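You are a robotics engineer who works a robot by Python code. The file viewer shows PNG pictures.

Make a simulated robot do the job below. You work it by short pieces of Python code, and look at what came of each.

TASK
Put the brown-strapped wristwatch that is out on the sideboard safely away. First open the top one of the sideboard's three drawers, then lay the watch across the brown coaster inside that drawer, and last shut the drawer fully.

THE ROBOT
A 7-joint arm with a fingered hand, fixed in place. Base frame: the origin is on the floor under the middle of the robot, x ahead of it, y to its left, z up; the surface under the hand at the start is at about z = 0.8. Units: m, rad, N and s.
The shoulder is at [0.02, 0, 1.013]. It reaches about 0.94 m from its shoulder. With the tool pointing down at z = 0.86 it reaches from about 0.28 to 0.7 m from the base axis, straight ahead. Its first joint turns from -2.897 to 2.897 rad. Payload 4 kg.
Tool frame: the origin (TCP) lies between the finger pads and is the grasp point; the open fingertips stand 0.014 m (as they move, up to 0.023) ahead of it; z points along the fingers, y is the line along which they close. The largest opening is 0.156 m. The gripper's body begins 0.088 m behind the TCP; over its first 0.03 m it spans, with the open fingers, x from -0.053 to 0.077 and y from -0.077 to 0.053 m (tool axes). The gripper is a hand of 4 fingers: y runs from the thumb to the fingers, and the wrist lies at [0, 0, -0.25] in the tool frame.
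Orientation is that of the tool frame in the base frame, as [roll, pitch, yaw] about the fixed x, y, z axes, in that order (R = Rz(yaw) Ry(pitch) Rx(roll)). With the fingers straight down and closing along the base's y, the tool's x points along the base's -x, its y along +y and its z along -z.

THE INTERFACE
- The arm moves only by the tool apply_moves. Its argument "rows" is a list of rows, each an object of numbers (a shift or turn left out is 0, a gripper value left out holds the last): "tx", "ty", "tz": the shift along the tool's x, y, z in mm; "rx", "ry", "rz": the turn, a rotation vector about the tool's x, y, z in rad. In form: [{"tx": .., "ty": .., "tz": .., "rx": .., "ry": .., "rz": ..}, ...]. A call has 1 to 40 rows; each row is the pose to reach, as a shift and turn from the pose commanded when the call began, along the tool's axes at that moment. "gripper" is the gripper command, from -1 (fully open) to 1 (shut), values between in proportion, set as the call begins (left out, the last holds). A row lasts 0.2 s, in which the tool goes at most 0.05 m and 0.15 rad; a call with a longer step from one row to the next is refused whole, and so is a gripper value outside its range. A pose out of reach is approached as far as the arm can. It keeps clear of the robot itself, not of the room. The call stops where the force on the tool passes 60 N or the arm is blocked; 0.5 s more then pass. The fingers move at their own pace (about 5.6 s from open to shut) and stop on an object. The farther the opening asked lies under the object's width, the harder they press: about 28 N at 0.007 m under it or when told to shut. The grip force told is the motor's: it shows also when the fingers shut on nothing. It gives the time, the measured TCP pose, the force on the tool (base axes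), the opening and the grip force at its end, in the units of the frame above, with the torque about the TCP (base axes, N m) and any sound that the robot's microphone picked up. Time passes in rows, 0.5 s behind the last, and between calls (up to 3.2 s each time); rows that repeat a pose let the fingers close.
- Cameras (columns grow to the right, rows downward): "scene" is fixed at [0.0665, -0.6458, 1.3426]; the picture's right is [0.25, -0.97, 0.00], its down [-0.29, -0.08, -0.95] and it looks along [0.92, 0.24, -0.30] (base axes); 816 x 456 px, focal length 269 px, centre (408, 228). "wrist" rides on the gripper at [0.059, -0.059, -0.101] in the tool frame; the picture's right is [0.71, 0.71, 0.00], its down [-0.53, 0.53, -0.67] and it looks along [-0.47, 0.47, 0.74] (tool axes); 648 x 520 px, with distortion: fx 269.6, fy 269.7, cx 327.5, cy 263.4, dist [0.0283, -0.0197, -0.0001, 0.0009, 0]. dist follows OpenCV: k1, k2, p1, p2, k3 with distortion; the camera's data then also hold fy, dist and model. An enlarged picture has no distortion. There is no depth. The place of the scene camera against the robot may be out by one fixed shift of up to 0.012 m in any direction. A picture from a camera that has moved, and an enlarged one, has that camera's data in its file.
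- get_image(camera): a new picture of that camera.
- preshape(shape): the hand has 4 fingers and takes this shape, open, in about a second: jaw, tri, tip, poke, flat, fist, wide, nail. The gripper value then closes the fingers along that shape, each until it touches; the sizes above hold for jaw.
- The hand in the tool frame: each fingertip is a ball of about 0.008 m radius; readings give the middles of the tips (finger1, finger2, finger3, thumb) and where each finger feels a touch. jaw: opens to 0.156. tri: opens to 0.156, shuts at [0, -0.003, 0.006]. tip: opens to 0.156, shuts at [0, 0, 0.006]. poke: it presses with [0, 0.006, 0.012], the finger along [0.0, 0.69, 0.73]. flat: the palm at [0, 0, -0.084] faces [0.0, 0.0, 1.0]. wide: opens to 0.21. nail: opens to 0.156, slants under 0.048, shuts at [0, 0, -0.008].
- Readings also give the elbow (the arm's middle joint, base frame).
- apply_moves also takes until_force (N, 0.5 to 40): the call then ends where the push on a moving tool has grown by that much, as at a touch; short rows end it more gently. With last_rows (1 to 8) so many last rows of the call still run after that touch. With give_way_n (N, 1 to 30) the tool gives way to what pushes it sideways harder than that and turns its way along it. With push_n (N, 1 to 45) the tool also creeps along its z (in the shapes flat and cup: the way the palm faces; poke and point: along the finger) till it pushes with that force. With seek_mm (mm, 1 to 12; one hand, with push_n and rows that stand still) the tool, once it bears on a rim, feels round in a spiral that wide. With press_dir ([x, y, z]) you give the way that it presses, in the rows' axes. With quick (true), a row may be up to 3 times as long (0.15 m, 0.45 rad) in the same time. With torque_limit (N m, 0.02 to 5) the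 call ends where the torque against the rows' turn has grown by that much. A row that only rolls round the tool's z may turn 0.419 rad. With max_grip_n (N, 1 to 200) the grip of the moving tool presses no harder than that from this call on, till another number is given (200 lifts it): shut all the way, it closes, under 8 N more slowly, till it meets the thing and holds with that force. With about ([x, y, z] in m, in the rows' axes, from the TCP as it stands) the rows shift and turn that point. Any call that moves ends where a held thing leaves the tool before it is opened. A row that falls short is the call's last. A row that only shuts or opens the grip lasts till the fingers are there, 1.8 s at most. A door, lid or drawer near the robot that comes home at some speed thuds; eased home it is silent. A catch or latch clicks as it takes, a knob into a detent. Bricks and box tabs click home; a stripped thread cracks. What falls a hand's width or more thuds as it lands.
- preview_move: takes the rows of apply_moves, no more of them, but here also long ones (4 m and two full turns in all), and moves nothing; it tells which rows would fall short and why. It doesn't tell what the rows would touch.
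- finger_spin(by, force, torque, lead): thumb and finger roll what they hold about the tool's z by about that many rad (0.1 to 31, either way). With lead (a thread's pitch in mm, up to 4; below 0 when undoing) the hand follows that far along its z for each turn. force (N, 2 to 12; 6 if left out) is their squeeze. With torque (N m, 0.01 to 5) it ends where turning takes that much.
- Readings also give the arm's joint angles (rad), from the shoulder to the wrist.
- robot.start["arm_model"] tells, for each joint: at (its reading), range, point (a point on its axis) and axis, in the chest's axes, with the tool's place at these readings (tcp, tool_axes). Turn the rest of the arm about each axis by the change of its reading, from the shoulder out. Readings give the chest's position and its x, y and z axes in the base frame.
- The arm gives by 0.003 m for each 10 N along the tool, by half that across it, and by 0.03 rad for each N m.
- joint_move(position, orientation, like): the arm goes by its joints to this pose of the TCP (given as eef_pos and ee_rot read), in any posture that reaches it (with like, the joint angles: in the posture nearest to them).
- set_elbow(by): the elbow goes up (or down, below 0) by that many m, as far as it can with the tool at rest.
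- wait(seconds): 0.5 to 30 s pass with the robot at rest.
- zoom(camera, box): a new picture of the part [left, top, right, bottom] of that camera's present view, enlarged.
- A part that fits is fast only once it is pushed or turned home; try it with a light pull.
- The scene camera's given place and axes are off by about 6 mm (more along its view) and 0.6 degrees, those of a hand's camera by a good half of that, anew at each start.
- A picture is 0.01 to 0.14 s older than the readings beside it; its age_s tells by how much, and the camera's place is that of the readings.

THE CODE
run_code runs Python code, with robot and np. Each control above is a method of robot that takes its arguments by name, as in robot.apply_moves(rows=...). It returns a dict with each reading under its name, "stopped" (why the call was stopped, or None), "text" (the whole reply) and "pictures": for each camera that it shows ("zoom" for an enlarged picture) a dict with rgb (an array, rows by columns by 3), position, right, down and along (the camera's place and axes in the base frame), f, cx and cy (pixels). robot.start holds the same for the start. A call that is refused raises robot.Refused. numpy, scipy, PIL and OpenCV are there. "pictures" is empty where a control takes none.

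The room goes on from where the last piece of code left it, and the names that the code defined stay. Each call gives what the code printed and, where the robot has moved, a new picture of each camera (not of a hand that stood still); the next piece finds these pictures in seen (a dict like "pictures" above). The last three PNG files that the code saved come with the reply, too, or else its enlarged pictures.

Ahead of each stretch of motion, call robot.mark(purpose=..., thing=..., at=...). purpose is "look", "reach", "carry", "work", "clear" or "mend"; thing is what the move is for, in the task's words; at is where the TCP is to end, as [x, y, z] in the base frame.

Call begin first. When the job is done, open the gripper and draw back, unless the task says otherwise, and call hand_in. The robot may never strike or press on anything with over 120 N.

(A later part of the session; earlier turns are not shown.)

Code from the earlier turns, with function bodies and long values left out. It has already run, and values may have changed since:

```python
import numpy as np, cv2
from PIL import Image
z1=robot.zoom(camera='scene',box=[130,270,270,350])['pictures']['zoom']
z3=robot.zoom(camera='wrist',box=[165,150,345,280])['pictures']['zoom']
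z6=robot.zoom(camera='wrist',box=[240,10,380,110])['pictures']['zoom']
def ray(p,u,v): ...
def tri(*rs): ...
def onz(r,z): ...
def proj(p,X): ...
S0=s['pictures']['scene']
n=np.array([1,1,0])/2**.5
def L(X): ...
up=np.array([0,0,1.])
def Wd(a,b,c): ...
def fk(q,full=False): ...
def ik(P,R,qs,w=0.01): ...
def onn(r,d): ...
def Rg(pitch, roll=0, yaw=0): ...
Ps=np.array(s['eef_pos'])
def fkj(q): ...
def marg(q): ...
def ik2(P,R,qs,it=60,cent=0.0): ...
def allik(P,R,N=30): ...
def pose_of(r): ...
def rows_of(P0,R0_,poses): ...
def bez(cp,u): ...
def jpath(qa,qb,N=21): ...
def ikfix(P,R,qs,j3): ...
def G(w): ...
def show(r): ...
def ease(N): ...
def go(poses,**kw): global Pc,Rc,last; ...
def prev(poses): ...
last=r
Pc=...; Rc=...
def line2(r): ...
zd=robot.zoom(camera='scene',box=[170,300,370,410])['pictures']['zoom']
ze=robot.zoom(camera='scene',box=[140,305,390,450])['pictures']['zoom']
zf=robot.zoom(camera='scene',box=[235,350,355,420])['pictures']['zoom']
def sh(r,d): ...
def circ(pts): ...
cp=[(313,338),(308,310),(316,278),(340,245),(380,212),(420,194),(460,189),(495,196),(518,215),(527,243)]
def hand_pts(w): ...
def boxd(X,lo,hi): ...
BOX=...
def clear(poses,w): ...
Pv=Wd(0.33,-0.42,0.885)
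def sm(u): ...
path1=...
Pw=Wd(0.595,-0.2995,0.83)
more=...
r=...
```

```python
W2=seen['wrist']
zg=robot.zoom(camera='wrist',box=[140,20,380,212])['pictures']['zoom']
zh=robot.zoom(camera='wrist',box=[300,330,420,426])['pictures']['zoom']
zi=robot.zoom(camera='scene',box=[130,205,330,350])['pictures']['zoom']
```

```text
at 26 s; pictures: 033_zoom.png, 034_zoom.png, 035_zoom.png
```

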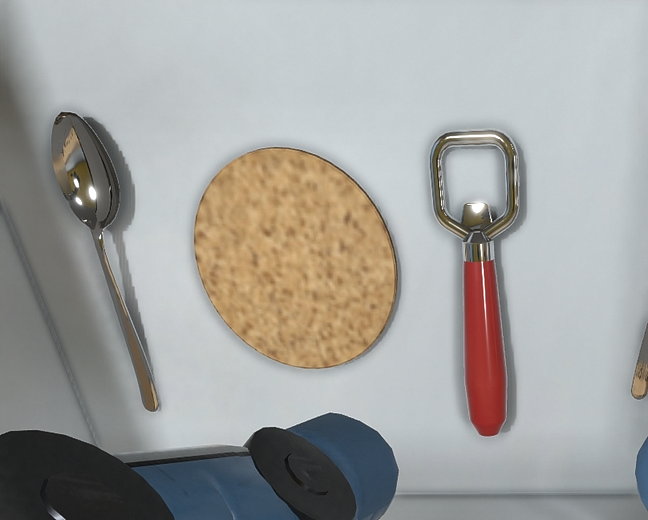

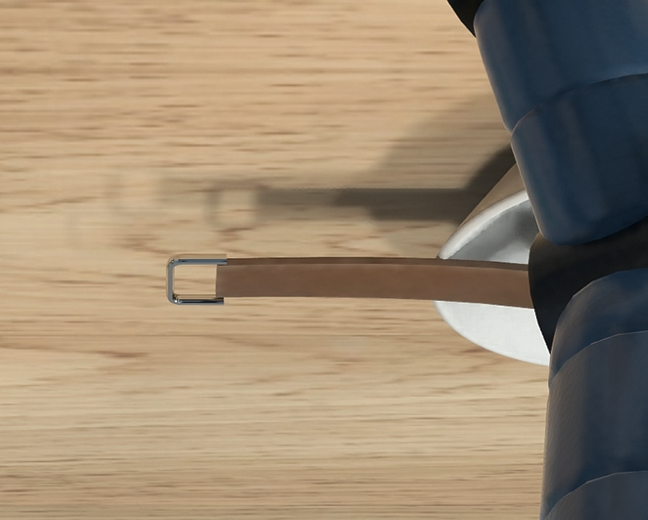

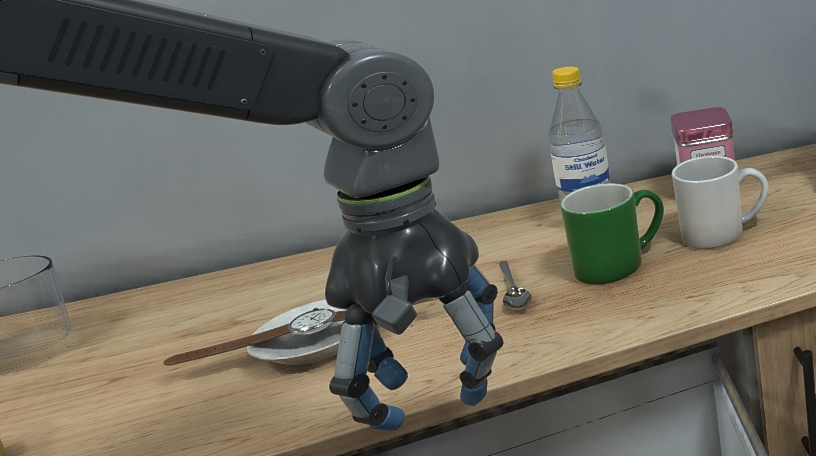

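```python
for nm,a,b in [('spoonR',ray(zf,589,93),ray(zg,153,411)),('red',ray(zf,190,214),ray(zg,489,433)),('spoonL',ray(ze,301,306),ray(zg,638,399)),('ferrule',ray(zf,206,357),ray(zg,479,262)),('buckle',ray(z1,645,160),ray(zh,170,279)),('strapend',ray(z1,621,166),ray(zh,217,280)),('strapend ww',ray(z3,59,266),ray(zh,217,280))]:
    X,e=tri(a,b);print(nm,L(X),round(e[0],4))
cg=[(194,240),(205,190),(235,158),(275,147),(330,163),(375,205),(396,270),(385,325),(350,360),(315,368),(260,352),(212,300)]
for z in (0.55,0.56,0.57):
    print(z,'coaster',circ([L(onz(ray(zg,*uv),z)) for uv in cg]),'back',L(onz(ray(zg,500,494),z)),'spoon',L(onz(ray(zg,119,190),z)),L(onz(ray(zg,158,405),z)),'opener',L(onz(ray(zg,431,160),z)),L(onz(ray(zg,467,410),z)))
print('top edge',tri(line2(ray(W2,327,269)),line2(ray(z6,320,373))),L(onz(ray(W2,327,269),0.8)),L(onn(ray(W2,327,258),0.424)))
print('mug',L(onz(ray(zi,607,268),0.8)),'glass',L(onz(ray(S0,105,317),0.8)))
```

```text
spoonR [ 0.4282 -0.6329  0.5646] 0.0027
red [ 0.4322 -0.4339  0.5841] 0.004
spoonL [ 0.4165 -0.3471  0.5711] 0.0031
ferrule [ 0.343  -0.4363  0.582 ] 0.0029
buckle [ 0.6367 -0.4149  0.8035] 0.0018
strapend [ 0.6207 -0.4031  0.8114] 0.0017
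strapend ww [ 0.5934 -0.4035  0.8256] 0.0006
0.55 coaster (array([ 0.3526, -0.5332]), np.float64(0.0537), np.float64(0.0005)) back [ 0.4899 -0.4244  0.55  ] spoon [ 0.3168 -0.617   0.55  ] [ 0.429  -0.6332  0.55  ] opener [ 0.3043 -0.4573  0.55  ] [ 0.4322 -0.4442  0.55  ]
0.56 coaster (array([ 0.3502, -0.5305]), np.float64(0.0525), np.float64(0.0005)) back [ 0.4842 -0.4243  0.56  ] spoon [ 0.3151 -0.6125  0.56  ] [ 0.4248 -0.6283  0.56  ] opener [ 0.3029 -0.4564  0.56  ] [ 0.4279 -0.4436  0.56  ]
0.57 coaster (array([ 0.3477, -0.5279]), np.float64(0.0512), np.float64(0.0005)) back [ 0.4786 -0.4241  0.57  ] spoon [ 0.3135 -0.6079  0.57  ] [ 0.4206 -0.6233  0.57  ] opener [ 0.3016 -0.4555  0.57  ] [ 0.4236 -0.443   0.57  ]
top edge (array([0.4268, 0.    , 0.7911]), [np.float64(1.3877787807814457e-16), np.float64(6.245004513516506e-17)]) [ 0.4184 -0.4196  0.8   ] [ 0.424  -0.4197  0.7778]
mug [ 0.6028 -0.5873  0.8   ] glass [ 0.7369 -0.0316  0.8   ]
at 26 s; pictures: none, as the robot has not moved
```

```python
Pw=Wd(0.594,-0.2995,0.83)
robot.mark(purpose='reach',thing='brown-strapped wristwatch',at=Pw.tolist())
Pa=Pc.copy();Pe=Pw+0.04*up
r=go([(bez([Pa,Wd(0.45,-0.365,0.89),Pe+0.03*up,Pe],u),Rg(0)) for u in ease(11)])
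```

```text
stopped None | L [ 0.5943 -0.2978  0.868 ] z [-0.0004 -0.0018 -1.    ] F(L) [ 0.495 -0.495  0.   ]
clock: 29.0
eef_pos: [0.6308, 0.2097, 0.868]
ee_rot: [-3.14, 0.001, 3.139]
wrist_force: [0.7, 0.0, 0.0]
moment: [-0.05, 0.02, 0.03]
gripper_width: 0.0609
gripper_force: 0.0
shape: jaw
fingertips: [[0.0387, 0.0, 0.0068], [0.0001, 0.0397, 0.0056], [-0.0395, 0.0004, 0.0067], [0.0004, -0.0387, 0.0066]]
joint angles: [-0.667, 1.051, -0.787, 0.902, -2.47, -1.396, 1.642]
elbow: [0.2711, 0.1624, 1.1506]
joints allow a turn about the tool's z of: [1.396, -4.712]
chest position: [-0.0005, -0.0011, 1.013]
chest axes: [[1.0, 0.0, 0.0], [0.0, 1.0, 0.0], [0.0, 0.0, 1.0]]
at 29 s; pictures: scene, wrist
```

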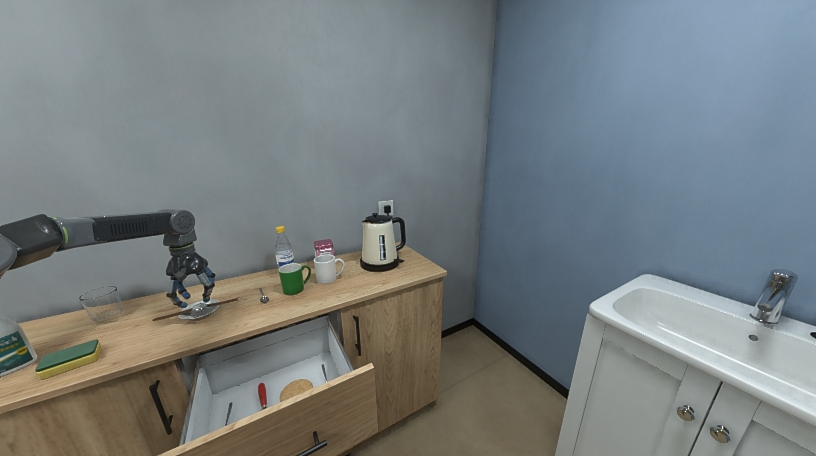

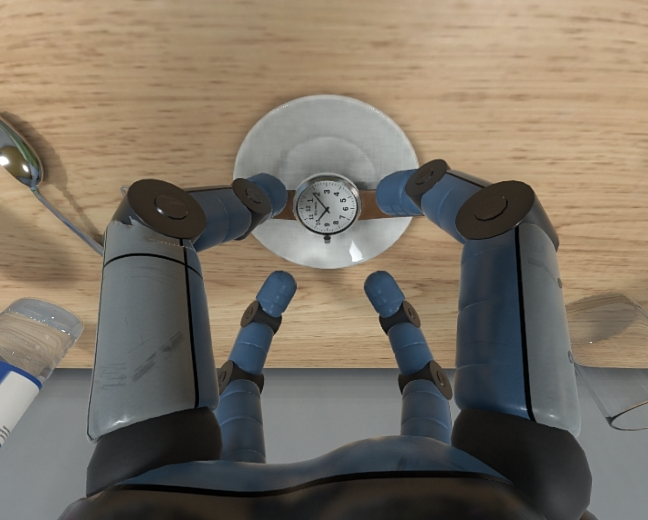

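```python
W3=seen['wrist'];r3=last
zj=robot.zoom(camera='wrist',box=[215,85,440,325])['pictures']['zoom']
zk=robot.zoom(camera='wrist',box=[272,160,382,248])['pictures']['zoom']
zl=robot.zoom(camera='scene',box=[130,260,266,336])['pictures']['zoom']
```

```text
at 29 s; pictures: 038_zoom.png, 039_zoom.png, 040_zoom.png
```

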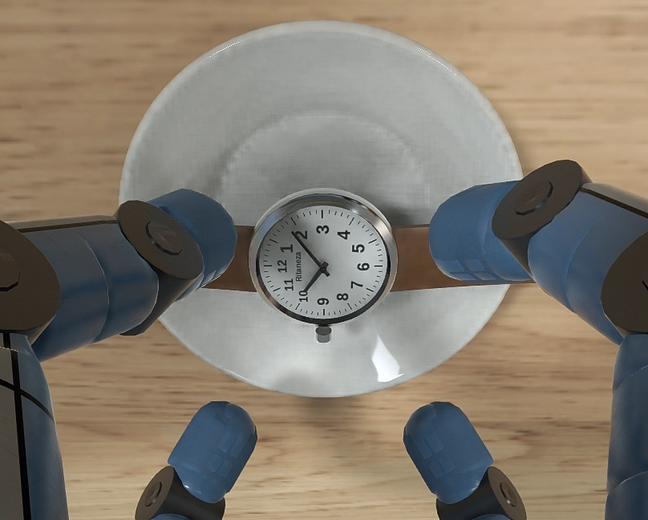

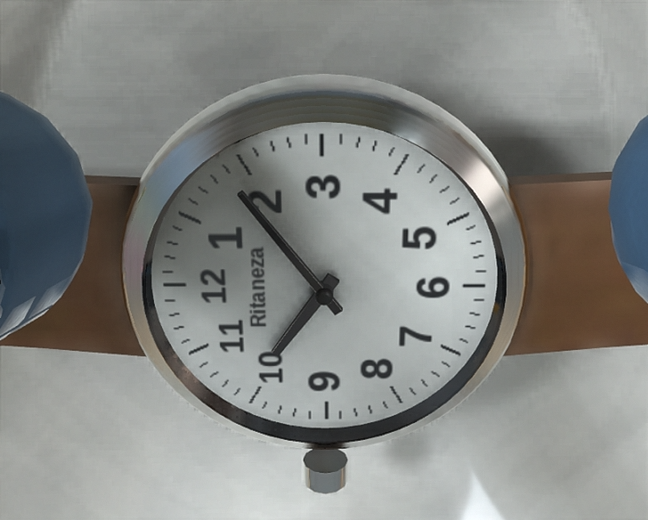

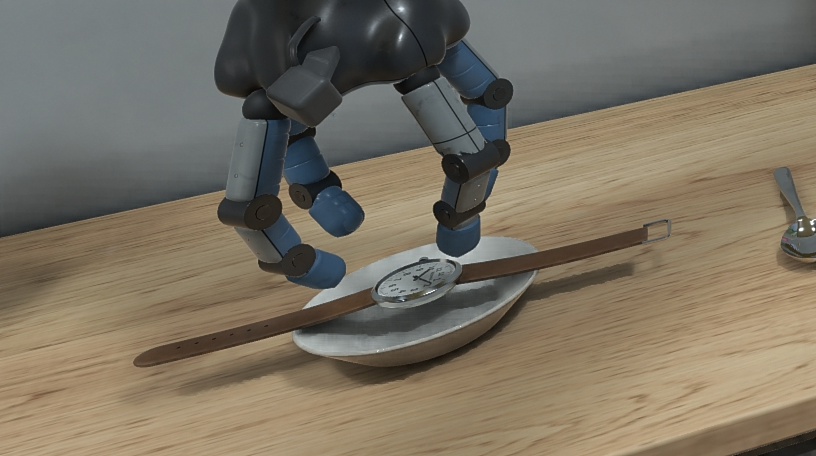

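```python
Pm,Rm=pose_of(r3);tips=[Pm+Rm@np.array(f) for f in r3['fingertips']]
for X in tips: print(L(X),'scene',proj(zl,X),'wrist',proj(zj,X))
def draw(p,pts,rad,name):
    im=np.ascontiguousarray(p['rgb'].copy())
    for X in pts:
        uv=proj(p,X);cv2.circle(im,tuple(uv.round().astype(int)),int(p['f']*rad/((X-p['position'])@p['along'])),(255,0,0),1)
    Image.fromarray(im).save(name)
draw(zl,tips,0.009,'a.png');draw(zj,tips,0.009,'b.png')
print('ww dial',L(tri(ray(zk,325,285),ray(z3,302,273))[0]),tri(ray(zk,325,285),ray(z3,302,273))[1])
print('ws dial',L(tri(ray(zk,325,285),ray(zl,417,279))[0]),tri(ray(zk,325,285),ray(zl,417,279))[1])
print('ww hub',L(tri(ray(zk,325,296),ray(z3,302,275))[0]))
for z in (0.815,0.82,0.825):
    print(z,'rim',circ([L(onz(ray(zj,*uv),z)) for uv in [(120,195),(150,105),(230,38),(322,20),(420,40),(495,108),(522,175),(500,300),(440,365),(325,397),(215,368),(170,330)]]),circ([L(onz(ray(z3,*uv),z)) for uv in [(175,232),(200,171),(270,144),(350,164),(410,215),(432,285),(400,348),(335,364),(260,348),(205,305)]]))
for z in (0.824,0.828):
    print(z,'case',L(onz(ray(zk,123,268),z)),L(onz(ray(zk,524,262),z)),'strap',L(onz(ray(zk,110,184),z)),L(onz(ray(zk,110,354),z)),L(onz(ray(zk,540,183),z)),L(onz(ray(zk,540,354),z)))
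for z in (0.80,0.805,0.81): print(z,'well',circ([L(onz(ray(zj,*uv),z)) for uv in [(222,190),(245,142),(322,112),(400,142),(426,195)]]))
```

```text
[ 0.567  -0.2703  0.8612] scene [321.5151 271.3272] wrist [466.2819 234.5583]
[ 0.6224 -0.2697  0.8623] scene [337.5205 219.3775] wrist [436.0891 430.438 ]
[ 0.6225 -0.3255  0.8613] scene [463.0507 193.3406] wrist [223.5797 427.9799]
[ 0.5666 -0.3248  0.8615] scene [450.3263 241.3304] wrist [194.1622 233.8595]
ww dial [ 0.5933 -0.2991  0.83  ] [np.float64(0.0008258933863895798), np.float64(0.0008258933863896694)]
ws dial [ 0.5926 -0.3005  0.8304] [np.float64(0.0013919862450664476), np.float64(0.0013919862450664463)]
ww hub [ 0.5941 -0.2991  0.8305]
0.815 rim (array([ 0.5961, -0.2994]), np.float64(0.0582), np.float64(0.0008)) (array([ 0.5996, -0.3014]), np.float64(0.0557), np.float64(0.0022))
0.82 rim (array([ 0.5934, -0.2993]), np.float64(0.0563), np.float64(0.0008)) (array([ 0.5964, -0.2998]), np.float64(0.055), np.float64(0.0022))
0.825 rim (array([ 0.5906, -0.2993]), np.float64(0.0544), np.float64(0.0007)) (array([ 0.5933, -0.2981]), np.float64(0.0542), np.float64(0.0022))
0.824 case [ 0.5938 -0.32    0.824 ] [ 0.5932 -0.2788  0.824 ] strap [ 0.5845 -0.3204  0.824 ] [ 0.6042 -0.3223  0.824 ] [ 0.5844 -0.2779  0.824 ] [ 0.6043 -0.2762  0.824 ]
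0.828 case [ 0.5915 -0.3194  0.828 ] [ 0.5909 -0.2793  0.828 ] strap [ 0.5824 -0.3198  0.828 ] [ 0.6016 -0.3217  0.828 ] [ 0.5824 -0.2785  0.828 ] [ 0.6017 -0.2768  0.828 ]
0.8 well (array([ 0.5937, -0.2993]), np.float64(0.0317), np.float64(0.0004))
0.805 well (array([ 0.5913, -0.2993]), np.float64(0.0308), np.float64(0.0004))
0.81 well (array([ 0.5888, -0.2993]), np.float64(0.0299), np.float64(0.0004))
at 29 s; pictures: a.png, b.png
```

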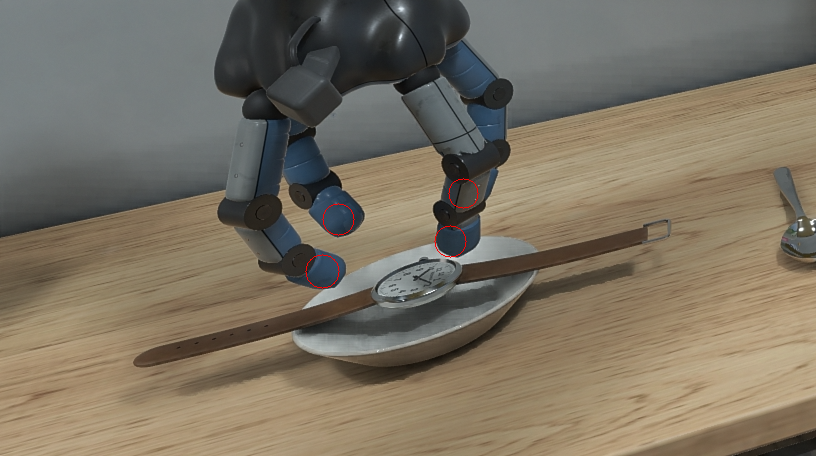

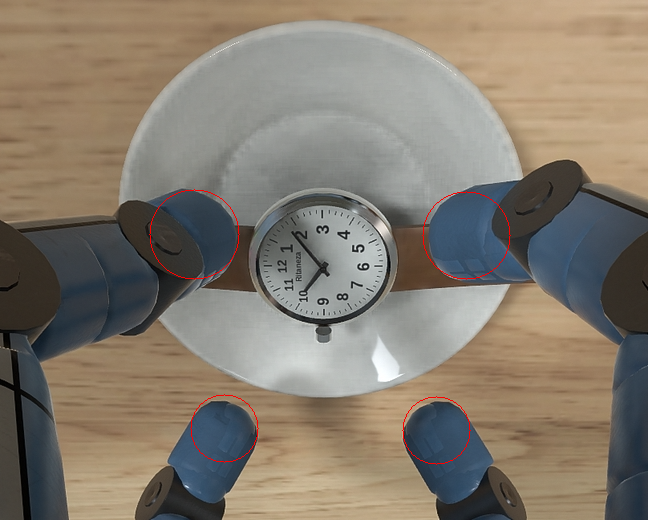

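```python
Pc,Rc=pose_of(r3)
Pw=Wd(0.5922,-0.2993,0.8318)
robot.mark(purpose='reach',thing='brown-strapped wristwatch',at=Pw.tolist())
Pa=Pc.copy()
r=go([(Pa+(Pw-Pa)*u,Rg(0)) for u in ease(5)],gripper=G(0.054))
if not r['stopped'] and np.linalg.norm(r['wrist_force'])<2.5:
    r=go([(Pc,Rc)],gripper=1,max_grip_n=10)
zk2=robot.zoom(camera='wrist',box=[215,150,440,330])['pictures']['zoom']
zl2=robot.zoom(camera='scene',box=[130,260,266,336])['pictures']['zoom']
```

```text
stopped None | L [ 0.5913 -0.3012  0.832 ] z [-0.0011 -0.004  -1.    ] F(L) [-0.6364 -0.0707  0.3   ]
clock: 30.4
eef_pos: [0.6311, 0.2051, 0.832]
ee_rot: [-3.138, 0.002, -3.133]
wrist_force: [-0.4, -0.5, 0.3]
moment: [0.0, 0.02, 0.0]
gripper_width: 0.0544
gripper_force: 0.1
shape: jaw
fingertips: [[0.0357, 0.0004, 0.0057], [0.0001, 0.0351, 0.0068], [-0.0355, 0.0003, 0.0065], [-0.0004, -0.035, 0.006]]
joint angles: [-0.672, 1.084, -0.777, 0.949, -2.452, -1.328, 1.609]
elbow: [0.2719, 0.1667, 1.1433]
joints allow a turn about the tool's z of: [1.396, -4.712]
chest position: [-0.0005, -0.0011, 1.013]
chest axes: [[1.0, 0.0, 0.0], [0.0, 1.0, 0.0], [0.0, 0.0, 1.0]]
stopped None | L [ 0.5914 -0.3013  0.8317] z [-0.0011 -0.004  -1.    ] F(L) [ 0.2828 -0.     -0.4   ]
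clock: 32.5
eef_pos: [0.6312, 0.2051, 0.8317]
ee_rot: [-3.138, 0.002, -3.133]
wrist_force: [0.2, 0.2, -0.4]
mean force: [0.06, -0.2, 0.2]
moment: [0.03, 0.03, 0.01]
gripper_width: 0.0234
gripper_force: 9.6
shape: jaw
fingertips: [[0.008, -0.0002, 0.0013], [-0.0004, 0.0096, 0.0007], [-0.0099, 0.0001, -0.0005], [0.0006, -0.0124, 0.002]]
touch: [-, -, -, [0.0001, -0.0185, -0.0188]]
joint angles: [-0.672, 1.084, -0.777, 0.949, -2.452, -1.326, 1.609]
elbow: [0.2712, 0.1663, 1.142]
joints allow a turn about the tool's z of: [1.396, -4.712]
chest position: [-0.0005, -0.0011, 1.013]
chest axes: [[1.0, 0.0, 0.0], [0.0, 1.0, 0.0], [0.0, 0.0, 1.0]]
at 32 s; pictures: scene, wrist, 043_zoom.png, 044_zoom.png
```

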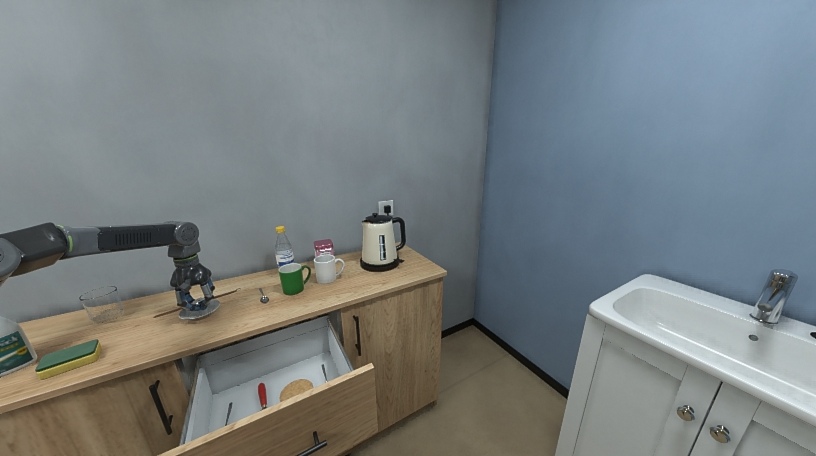

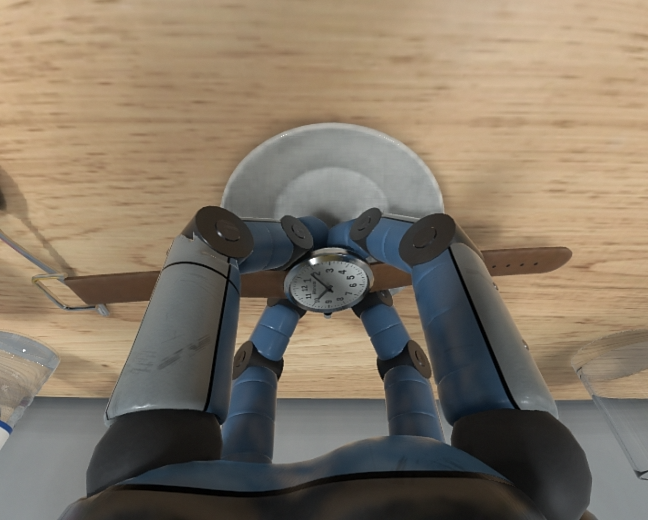

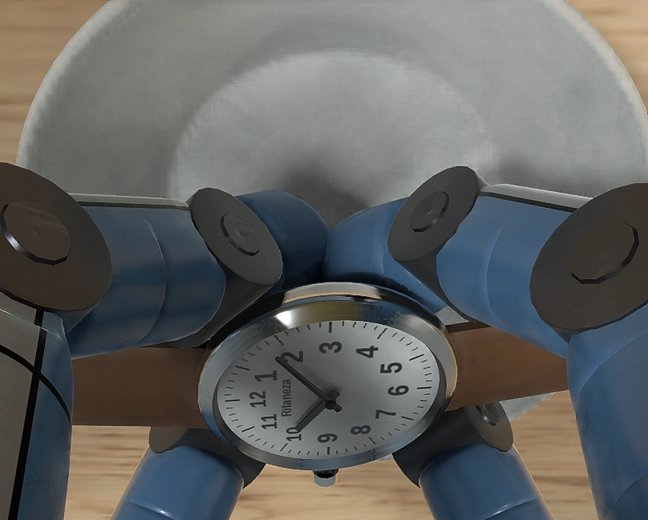

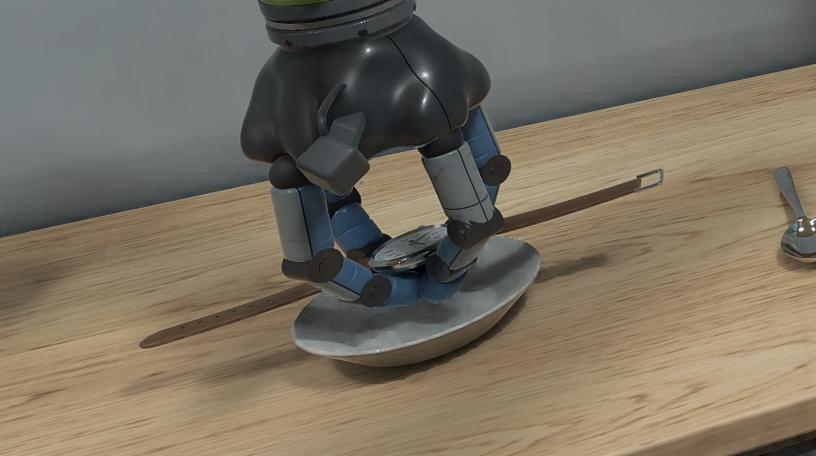

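```python
W4=seen['wrist'];Pm,Rm=pose_of(last);inh={}
for nm,a,b in [('tip',ray(W4,572,254),ray(zl2,140-5,345+2)),('buckle',ray(W4,48,293),ray(zl2,662-5,177+2)),('dial',ray(zk2,330,391),ray(zl2,414-5,243+2))]:
    X,e=tri(a,b);inh[nm]=Rm.T@(X-Pm);print(nm,L(X),L(X-Pm),round(e[0],4))
print('saucer',circ([L(onz(ray(W4,*uv),0.822)) for uv in [(222,200),(240,162),(280,133),(332,122),(385,133),(425,163),(443,205)]]))
Pco=Wd(0.349,-0.529,0.585);YAW=-70
from scipy.interpolate import CubicSpline,PchipInterpolator
kp=np.array([[*L(Pc),0],[0.588,-0.301,0.865,0],[0.55,-0.325,0.89,-3],[0.45,-0.40,0.89,-17],[0.345,-0.475,0.865,-33],[0.298,-0.51,0.80,-43],[0.298,-0.522,0.73,-52],[0.322,-0.528,0.665,-63],[0.345,-0.529,0.618,YAW]])
sl=np.r_[0,np.cumsum(np.linalg.norm(np.diff(kp[:,:3],axis=0),axis=1))];sp=PchipInterpolator(sl/sl[-1],kp)
uu=np.linspace(0,1,31)[1:];uu=0.25*uu+0.75*sm(uu)
path2=[(Wd(*sp(u)[:3]),Rg(0,0,sp(u)[3])) for u in uu]
BOX['top']=((0.418,-1.2,0.775),(0.85,0.3,0.803))
for P,R in path2:
    wp=[L(P+R@(inh['tip']*a+inh['buckle']*(1-a))) for a in np.linspace(0,1,9)]
    print(L(P),'hand %.3f'%min(clear([(P,R)],0.01).values()),'watch',{k:round(float(min(boxd(X,*b) for X in wp)),3) for k,b in BOX.items()})
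prev(path2)
```

```text
tip [ 0.592  -0.1849  0.8321] [0.0006 0.1164 0.0004] 0.0013
buckle [ 0.5951 -0.4187  0.8569] [ 0.0037 -0.1174  0.0252] 0.0005
dial [ 0.5996 -0.3007  0.8484] [0.0082 0.0006 0.0167] 0.0004
saucer (array([ 0.593 , -0.2994]), np.float64(0.0553), np.float64(0.0002))
[ 0.592  -0.2994  0.8396] hand 0.021 watch {'face': 0.453, 'top': 0.037, 'sideR': 0.299, 'sideL': 0.145, 'back': 0.145}
[ 0.591  -0.2998  0.8501] hand 0.031 watch {'face': 0.454, 'top': 0.048, 'sideR': 0.303, 'sideL': 0.152, 'back': 0.152}
[ 0.589  -0.3006  0.8614] hand 0.042 watch {'face': 0.454, 'top': 0.059, 'sideR': 0.307, 'sideL': 0.16, 'back': 0.16}
[ 0.5842 -0.3031  0.8717] hand 0.053 watch {'face': 0.452, 'top': 0.07, 'sideR': 0.309, 'sideL': 0.166, 'back': 0.166}
[ 0.5715 -0.3109  0.8825] hand 0.063 watch {'face': 0.443, 'top': 0.08, 'sideR': 0.304, 'sideL': 0.169, 'back': 0.169}
[ 0.5543 -0.3221  0.8896] hand 0.071 watch {'face': 0.428, 'top': 0.087, 'sideR': 0.295, 'sideL': 0.168, 'back': 0.168}
[ 0.5379 -0.3334  0.89  ] hand 0.071 watch {'face': 0.409, 'top': 0.088, 'sideR': 0.284, 'sideL': 0.163, 'back': 0.163}
[ 0.52   -0.3466  0.89  ] hand 0.071 watch {'face': 0.388, 'top': 0.088, 'sideR': 0.272, 'sideL': 0.158, 'back': 0.158}
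[ 0.5006 -0.3614  0.89  ] hand 0.071 watch {'face': 0.365, 'top': 0.088, 'sideR': 0.261, 'sideL': 0.155, 'back': 0.155}
[ 0.48   -0.3773  0.89  ] hand 0.071 watch {'face': 0.34, 'top': 0.088, 'sideR': 0.25, 'sideL': 0.152, 'back': 0.152}
[ 0.4587 -0.3936  0.89  ] hand 0.071 watch {'face': 0.315, 'top': 0.088, 'sideR': 0.24, 'sideL': 0.151, 'back': 0.151}
[ 0.4366 -0.4097  0.8895] hand 0.070 watch {'face': 0.289, 'top': 0.087, 'sideR': 0.23, 'sideL': 0.15, 'back': 0.15}
[ 0.413  -0.4266  0.8865] hand 0.068 watch {'face': 0.261, 'top': 0.084, 'sideR': 0.219, 'sideL': 0.149, 'back': 0.149}
[ 0.3891 -0.4435  0.8812] hand 0.064 watch {'face': 0.233, 'top': 0.079, 'sideR': 0.206, 'sideL': 0.148, 'back': 0.147}
[ 0.3664 -0.4596  0.8741] hand 0.066 watch {'face': 0.205, 'top': 0.072, 'sideR': 0.192, 'sideL': 0.148, 'back': 0.146}
[ 0.3463 -0.4741  0.8656] hand 0.072 watch {'face': 0.179, 'top': 0.064, 'sideR': 0.179, 'sideL': 0.15, 'back': 0.144}
[ 0.3267 -0.4872  0.8516] hand 0.079 watch {'face': 0.15, 'top': 0.054, 'sideR': 0.162, 'sideL': 0.149, 'back': 0.14}
[ 0.3083 -0.4993  0.8296] hand 0.081 watch {'face': 0.118, 'top': 0.044, 'sideR': 0.14, 'sideL': 0.145, 'back': 0.133}
[ 0.2984 -0.5084  0.8054] hand 0.072 watch {'face': 0.092, 'top': 0.04, 'sideR': 0.117, 'sideL': 0.143, 'back': 0.122}
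[ 0.298  -0.5143  0.7814] hand 0.062 watch {'face': 0.076, 'top': 0.036, 'sideR': 0.099, 'sideL': 0.143, 'back': 0.107}
[ 0.298  -0.5187  0.7556] hand 0.058 watch {'face': 0.066, 'top': 0.037, 'sideR': 0.084, 'sideL': 0.147, 'back': 0.095}
[ 0.298  -0.5218  0.7313] hand 0.058 watch {'face': 0.061, 'top': 0.051, 'sideR': 0.077, 'sideL': 0.154, 'back': 0.09}
[ 0.3016 -0.5244  0.7098] hand 0.058 watch {'face': 0.061, 'top': 0.067, 'sideR': 0.078, 'sideL': 0.162, 'back': 0.082}
[ 0.3099 -0.5264  0.6901] hand 0.048 watch {'face': 0.065, 'top': 0.084, 'sideR': 0.082, 'sideL': 0.17, 'back': 0.07}
[ 0.3186 -0.5277  0.6724] hand 0.040 watch {'face': 0.07, 'top': 0.101, 'sideR': 0.086, 'sideL': 0.177, 'back': 0.058}
[ 0.3256 -0.5283  0.6568] hand 0.035 watch {'face': 0.075, 'top': 0.115, 'sideR': 0.09, 'sideL': 0.182, 'back': 0.049}
[ 0.3318 -0.5286  0.6435] hand 0.033 watch {'face': 0.079, 'top': 0.128, 'sideR': 0.094, 'sideL': 0.186, 'back': 0.041}
[ 0.3373 -0.5289  0.6325] hand 0.031 watch {'face': 0.083, 'top': 0.138, 'sideR': 0.097, 'sideL': 0.19, 'back': 0.034}
[ 0.3418 -0.529   0.6239] hand 0.027 watch {'face': 0.087, 'top': 0.146, 'sideR': 0.099, 'sideL': 0.192, 'back': 0.029}
[ 0.345 -0.529  0.618] hand 0.025 watch {'face': 0.09, 'top': 0.151, 'sideR': 0.1, 'sideL': 0.194, 'back': 0.025}
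every row is in reach
fingertips at the last pose, as now bent (base frame): [[0.616, -0.125, 0.618], [0.628, -0.129, 0.618], [0.622, -0.142, 0.619], [0.608, -0.137, 0.617]]
at 32 s; pictures: scene, wrist
```

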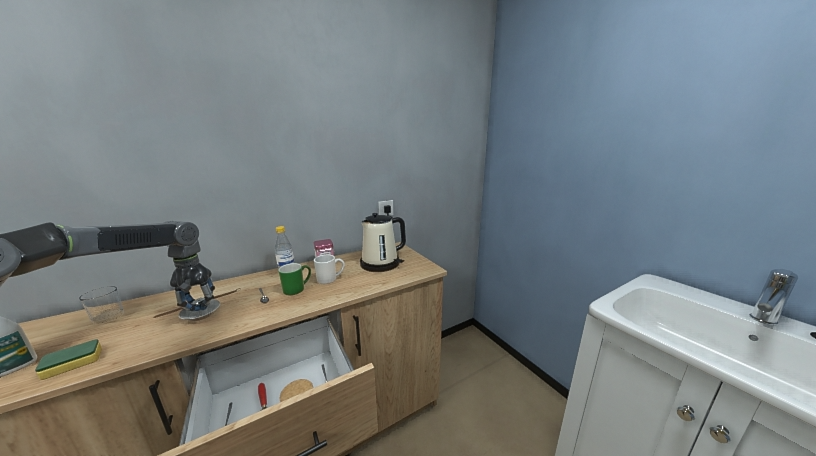

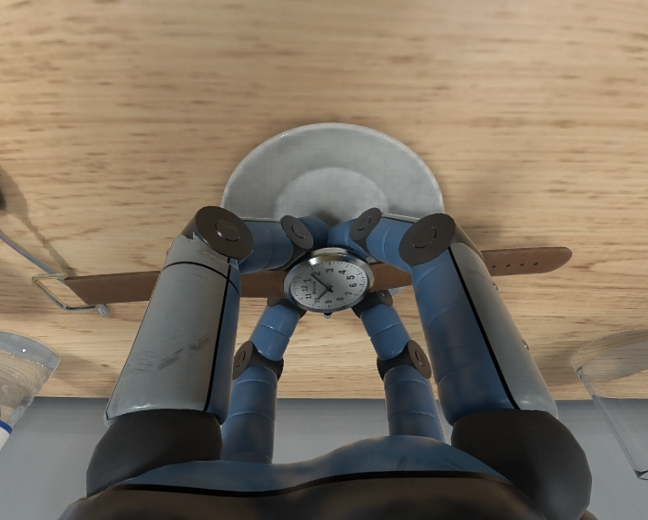

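```python
robot.mark(purpose='carry',thing='brown-strapped wristwatch to the brown coaster',at=Pco.tolist())
r=go(path2)
zk3=robot.zoom(camera='wrist',box=[190,90,470,314])['pictures']['zoom']
zl3=robot.zoom(camera='scene',box=[225,335,361,411])['pictures']['zoom']
```

```text
stopped None | L [ 0.3451 -0.5298  0.6186] z [ 0.0005 -0.0002 -1.    ] F(L) [ 0.0707 -0.0707 -0.3   ]
clock: 39.0
eef_pos: [0.6186, -0.1306, 0.6186]
ee_rot: [3.141, 0.0, 1.926]
wrist_force: [0.1, 0.0, -0.3]
moment: [-0.02, 0.01, -0.02]
gripper_width: 0.0146
gripper_force: 3.9
shape: jaw
fingertips: [[0.0096, -0.0002, 0.0031], [-0.0001, 0.0111, 0.0037], [-0.0112, -0.0001, 0.0029], [-0.0002, -0.0108, 0.0043]]
touch: [-, [0.001, 0.0123, -0.004], -, [0.0001, -0.0176, -0.0176]]
joint angles: [-0.201, 1.405, -0.815, 1.086, -2.143, -1.023, 2.133]
elbow: [0.3439, 0.0362, 1.0405]
joints allow a turn about the tool's z of: [0.873, -5.411]
chest position: [-0.0005, -0.0011, 1.013]
chest axes: [[1.0, 0.0, 0.0], [0.0, 1.0, 0.0], [0.0, 0.0, 1.0]]
at 39 s; pictures: scene, wrist, 049_zoom.png, 050_zoom.png
```

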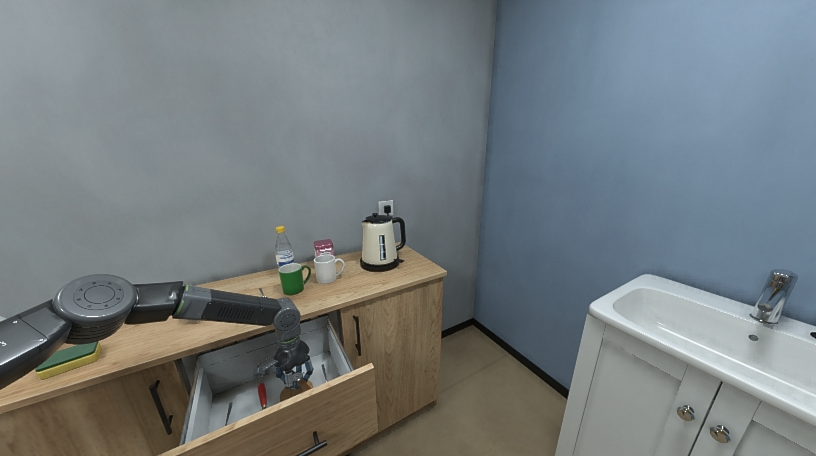

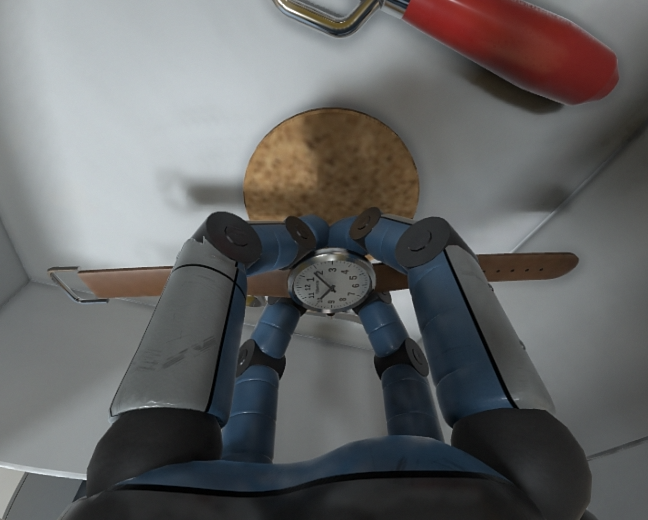

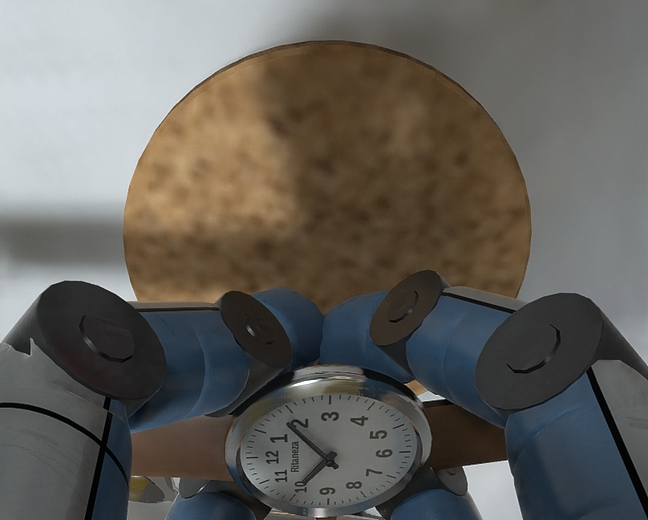

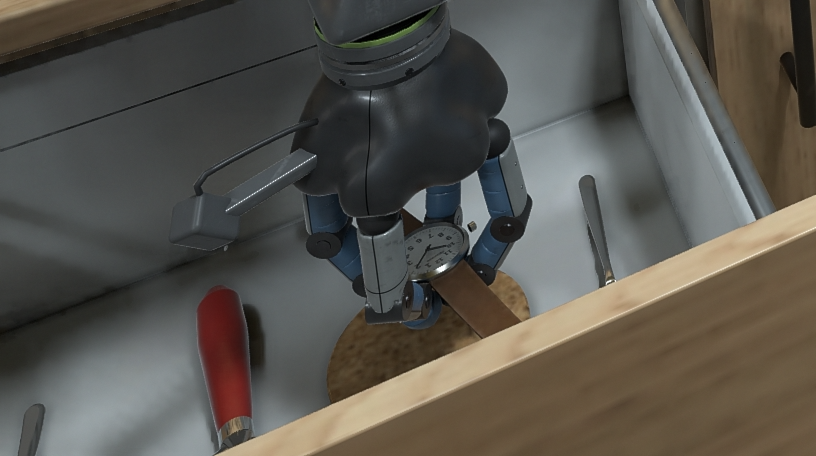

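```python
W5=seen['wrist']
ck=[(134,295),(124,235),(138,165),(180,107),(250,60),(328,45),(405,58),(470,100),(517,165),(531,230),(520,290)]
for z in (0.555,0.56,0.565,0.57,0.575):
    print(z,circ([L(onz(ray(zk3,*uv),z)) for uv in ck]),circ([L(onz(ray(zg,*uv),z)) for uv in cg]),'back',L(onz(ray(W5,515,251),z-0.005)),L(onz(ray(W5,600,168),z-0.005)))
```

```text
0.555 (array([ 0.3503, -0.5441]), np.float64(0.0592), np.float64(0.0004)) (array([ 0.3514, -0.5319]), np.float64(0.0531), np.float64(0.0005)) back [ 0.5047 -0.5332  0.55  ] [ 0.5023 -0.4611  0.55  ]
0.56 (array([ 0.3492, -0.5414]), np.float64(0.0574), np.float64(0.0004)) (array([ 0.3502, -0.5305]), np.float64(0.0525), np.float64(0.0005)) back [ 0.4991 -0.5309  0.555 ] [ 0.4968 -0.4609  0.555 ]
0.565 (array([ 0.3481, -0.5387]), np.float64(0.0556), np.float64(0.0004)) (array([ 0.3489, -0.5292]), np.float64(0.0519), np.float64(0.0005)) back [ 0.4935 -0.5286  0.56  ] [ 0.4913 -0.4608  0.56  ]
0.57 (array([ 0.3471, -0.536 ]), np.float64(0.0538), np.float64(0.0004)) (array([ 0.3477, -0.5279]), np.float64(0.0512), np.float64(0.0005)) back [ 0.4879 -0.5263  0.565 ] [ 0.4857 -0.4606  0.565 ]
0.575 (array([ 0.346 , -0.5333]), np.float64(0.052), np.float64(0.0004)) (array([ 0.3465, -0.5266]), np.float64(0.0506), np.float64(0.0004)) back [ 0.4823 -0.524   0.57  ] [ 0.4802 -0.4604  0.57  ]
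at 39 s; pictures: none, as the robot has not moved
```

```python
robot.mark(purpose='carry',thing='brown-strapped wristwatch onto the brown coaster',at=Wd(0.345,-0.529,0.59).tolist())
zs=[0.613,0.608,0.604,0.601]+list(np.arange(0.599,0.577,-0.0015))
r=go([(Wd(0.345,-0.529,z),Rc) for z in zs],until_force=2.5)
zk4=robot.zoom(camera='wrist',box=[190,110,470,334])['pictures']['zoom']
```

```text
stopped stopped in row 11: the force on the tool changed by as much as was asked; the commanded pose now lies on the row's line, as far along as the tool got | L [ 0.3449 -0.5317  0.5946] z [-0.0001  0.0012 -1.    ] F(L) [-1.6263 -0.2121  0.5   ]
clock: 41.7
eef_pos: [0.6198, -0.1321, 0.5946]
ee_rot: [-3.141, -0.001, 1.927]
wrist_force: [-1.0, -1.3, 0.5]
moment: [-0.02, 0.04, -0.01]
gripper_width: 0.0127
gripper_force: 6.1
shape: jaw
fingertips: [[0.0076, 0.0, 0.0039], [-0.0007, 0.0105, 0.0034], [-0.0101, -0.0003, 0.0034], [0.0001, -0.0112, 0.0056]]
touch: [-, [-0.0001, 0.0224, -0.0135], -, [0.0007, -0.017, -0.0168]]
joint angles: [-0.183, 1.457, -0.805, 1.038, -2.129, -1.005, 2.143]
elbow: [0.3472, 0.0335, 1.0255]
joints allow a turn about the tool's z of: [0.873, -5.411]
chest position: [-0.0005, -0.0011, 1.013]
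chest axes: [[1.0, 0.0, 0.0], [0.0, 1.0, 0.0], [0.0, 0.0, 1.0]]
stopped in row 11: the force on the tool changed by as much as was asked; the commanded pose now lies on the row's line, as far along as the tool got
at 42 s; pictures: scene, wrist, 053_zoom.png
```

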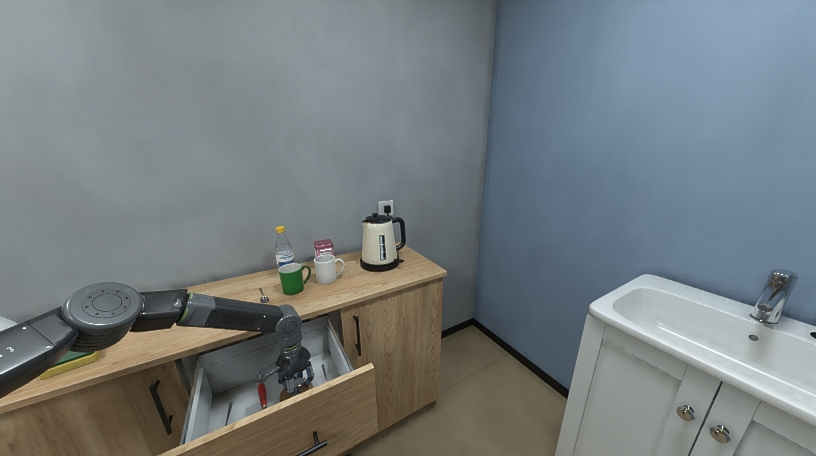

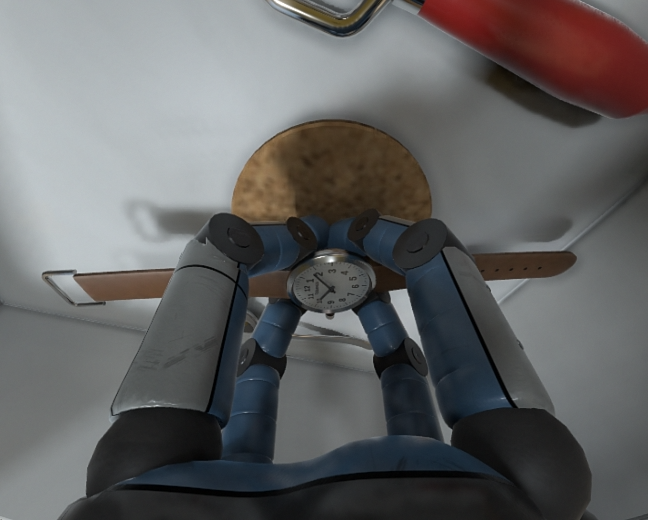

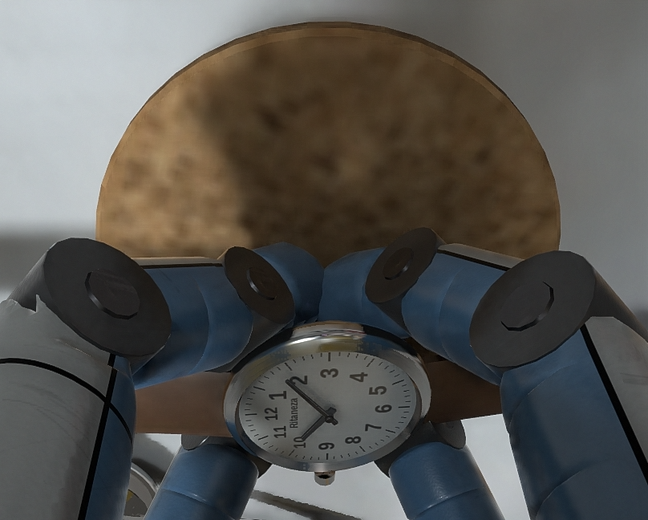

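```python
robot.mark(purpose='clear',thing='brown-strapped wristwatch (let it down on the coaster)',at=(Pc+0.0015*up).tolist())
Pa=Pc.copy()
r=go([(Pa+0.0015*up*min(1,(i+1)/2),Rc) for i in range(8)],gripper=G(0.058))
zk5=robot.zoom(camera='wrist',box=[190,110,470,334])['pictures']['zoom']
zl5=robot.zoom(camera='scene',box=[225,335,361,411])['pictures']['zoom']
```

```text
stopped None | L [ 0.344  -0.5324  0.5962] z [ 0.0019  0.0002 -1.    ] F(L) [-0.0707 -0.7778  0.6   ]
clock: 44.5
eef_pos: [0.6197, -0.1332, 0.5962]
ee_rot: [3.14, -0.001, 1.927]
wrist_force: [0.5, -0.6, 0.6]
mean force: [0.14, -0.28, 1.68]
moment: [-0.03, 0.01, -0.01]
gripper_width: 0.0581
gripper_force: 0.0
shape: jaw
fingertips: [[0.037, -0.0001, 0.0051], [-0.0001, 0.0378, 0.0061], [-0.0371, -0.0002, 0.0055], [-0.0004, -0.0364, 0.0051]]
touch: [[0.0375, 0.0, 0.0155], -, [-0.0363, -0.003, 0.015], -]
joint angles: [-0.183, 1.454, -0.805, 1.042, -2.129, -1.005, 2.142]
elbow: [0.345, 0.0333, 1.0252]
joints allow a turn about the tool's z of: [0.873, -5.411]
chest position: [-0.0005, -0.0011, 1.013]
chest axes: [[1.0, 0.0, 0.0], [0.0, 1.0, 0.0], [0.0, 0.0, 1.0]]
at 45 s; pictures: scene, wrist, 056_zoom.png, 057_zoom.png
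```

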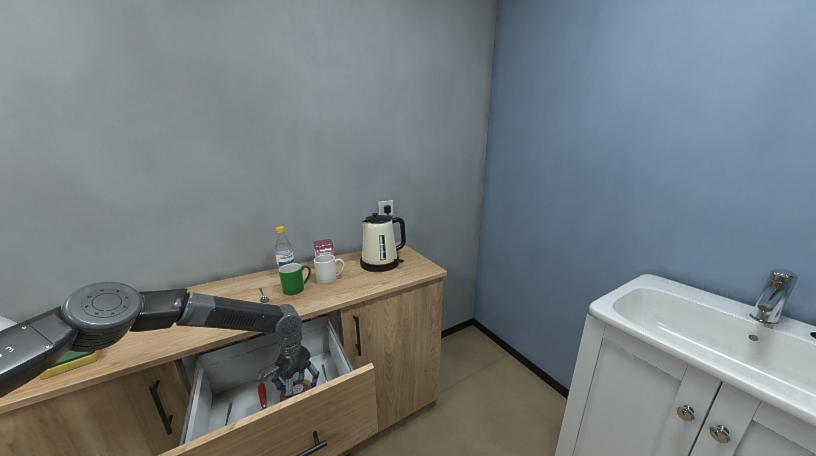

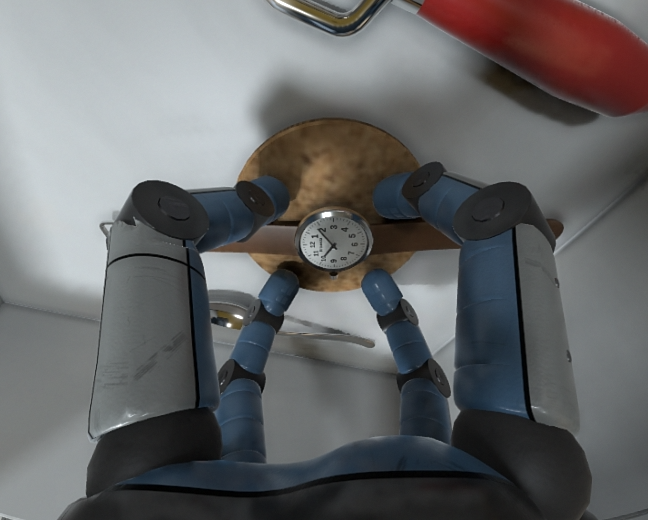

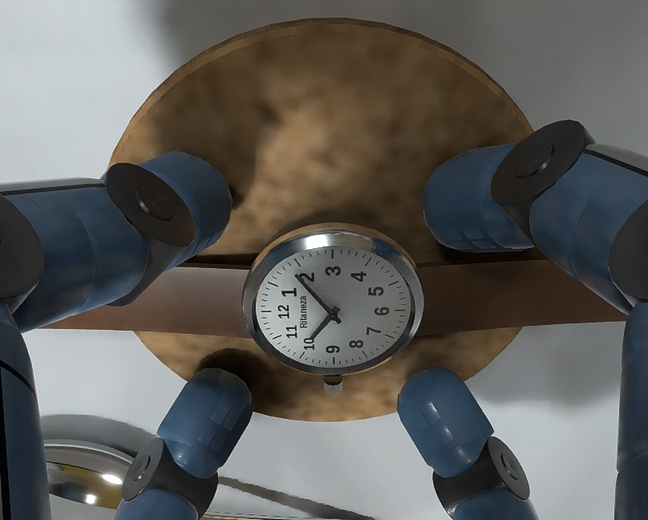

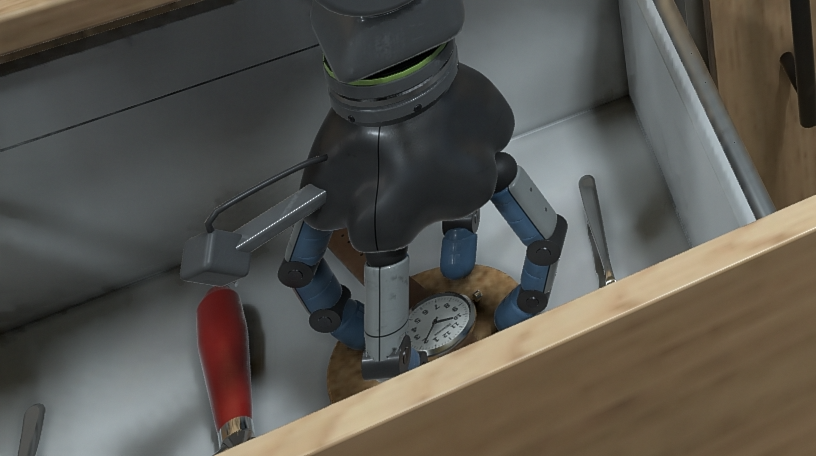

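```python
Pm,Rm=pose_of(last);tips=[Pm+Rm@np.array(f) for f in last['fingertips']]
Cw=onz(ray(zk5,333,310),0.590);print('case',L(Cw),'tip dist',[round(float(np.linalg.norm((X-Cw)[:2])),4) for X in tips])
e1,e2=onz(ray(zk5,140,330),0.587),onz(ray(zk5,520,327),0.587);d=(e2-e1)/np.linalg.norm(e2-e1)
gaps=[round(float(abs(np.cross(X-e1,d)[2])),4) for X in tips];print('to far strap edge',gaps)
print('coaster',circ([L(onz(ray(zk5,*uv),0.581)) for uv in [(110,165),(160,88),(240,38),(328,24),(420,40),(500,92),(531,132),(520,329),(470,377),(325,421),(190,380),(136,332)]]))
Pa=Pc.copy();Pe=Wd(0.305,-0.528,0.70)
robot.mark(purpose='clear',thing='brown-strapped wristwatch',at=Pe.tolist())
poses=[(bez([Pa,Pa+0.05*up,Pe],u),Rc) for u in ease(7)]
print(clear(poses,0.062))
if min(gaps)>0.009: r=go(poses,gripper=G(0.062))
```

```text
case [ 0.3481 -0.5318  0.59  ] tip dist [0.0349, 0.0344, 0.0395, 0.04]
to far strap edge [0.0346, 0.0185, 0.0173, 0.0342]
coaster (array([ 0.3456, -0.528 ]), np.float64(0.0495), np.float64(0.0005))
{'face': np.float64(0.078), 'top': np.float64(0.027), 'sideR': np.float64(0.059), 'sideL': np.float64(0.126), 'back': np.float64(0.054)}
stopped None | L [ 0.3049 -0.5269  0.7003] z [ 0.0019  0.0002 -1.    ] F(L) [ 0.0707  0.2121 -0.3   ]
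clock: 46.4
eef_pos: [0.5882, -0.157, 0.7003]
ee_rot: [3.14, -0.001, 1.927]
wrist_force: [-0.1, 0.2, -0.3]
moment: [0.01, -0.01, 0.02]
gripper_width: 0.0619
gripper_force: 0.1
shape: jaw
fingertips: [[0.0391, -0.0003, 0.0066], [0.0007, 0.039, 0.0066], [-0.0384, 0.0002, 0.0058], [0.0006, -0.0395, 0.0058]]
joint angles: [-0.253, 1.208, -0.888, 1.312, -2.166, -1.07, 2.012]
elbow: [0.3312, 0.051, 1.1064]
joints allow a turn about the tool's z of: [1.047, -5.236]
chest position: [-0.0005, -0.0011, 1.013]
chest axes: [[1.0, 0.0, 0.0], [0.0, 1.0, 0.0], [0.0, 0.0, 1.0]]
at 46 s; pictures: scene, wrist
```

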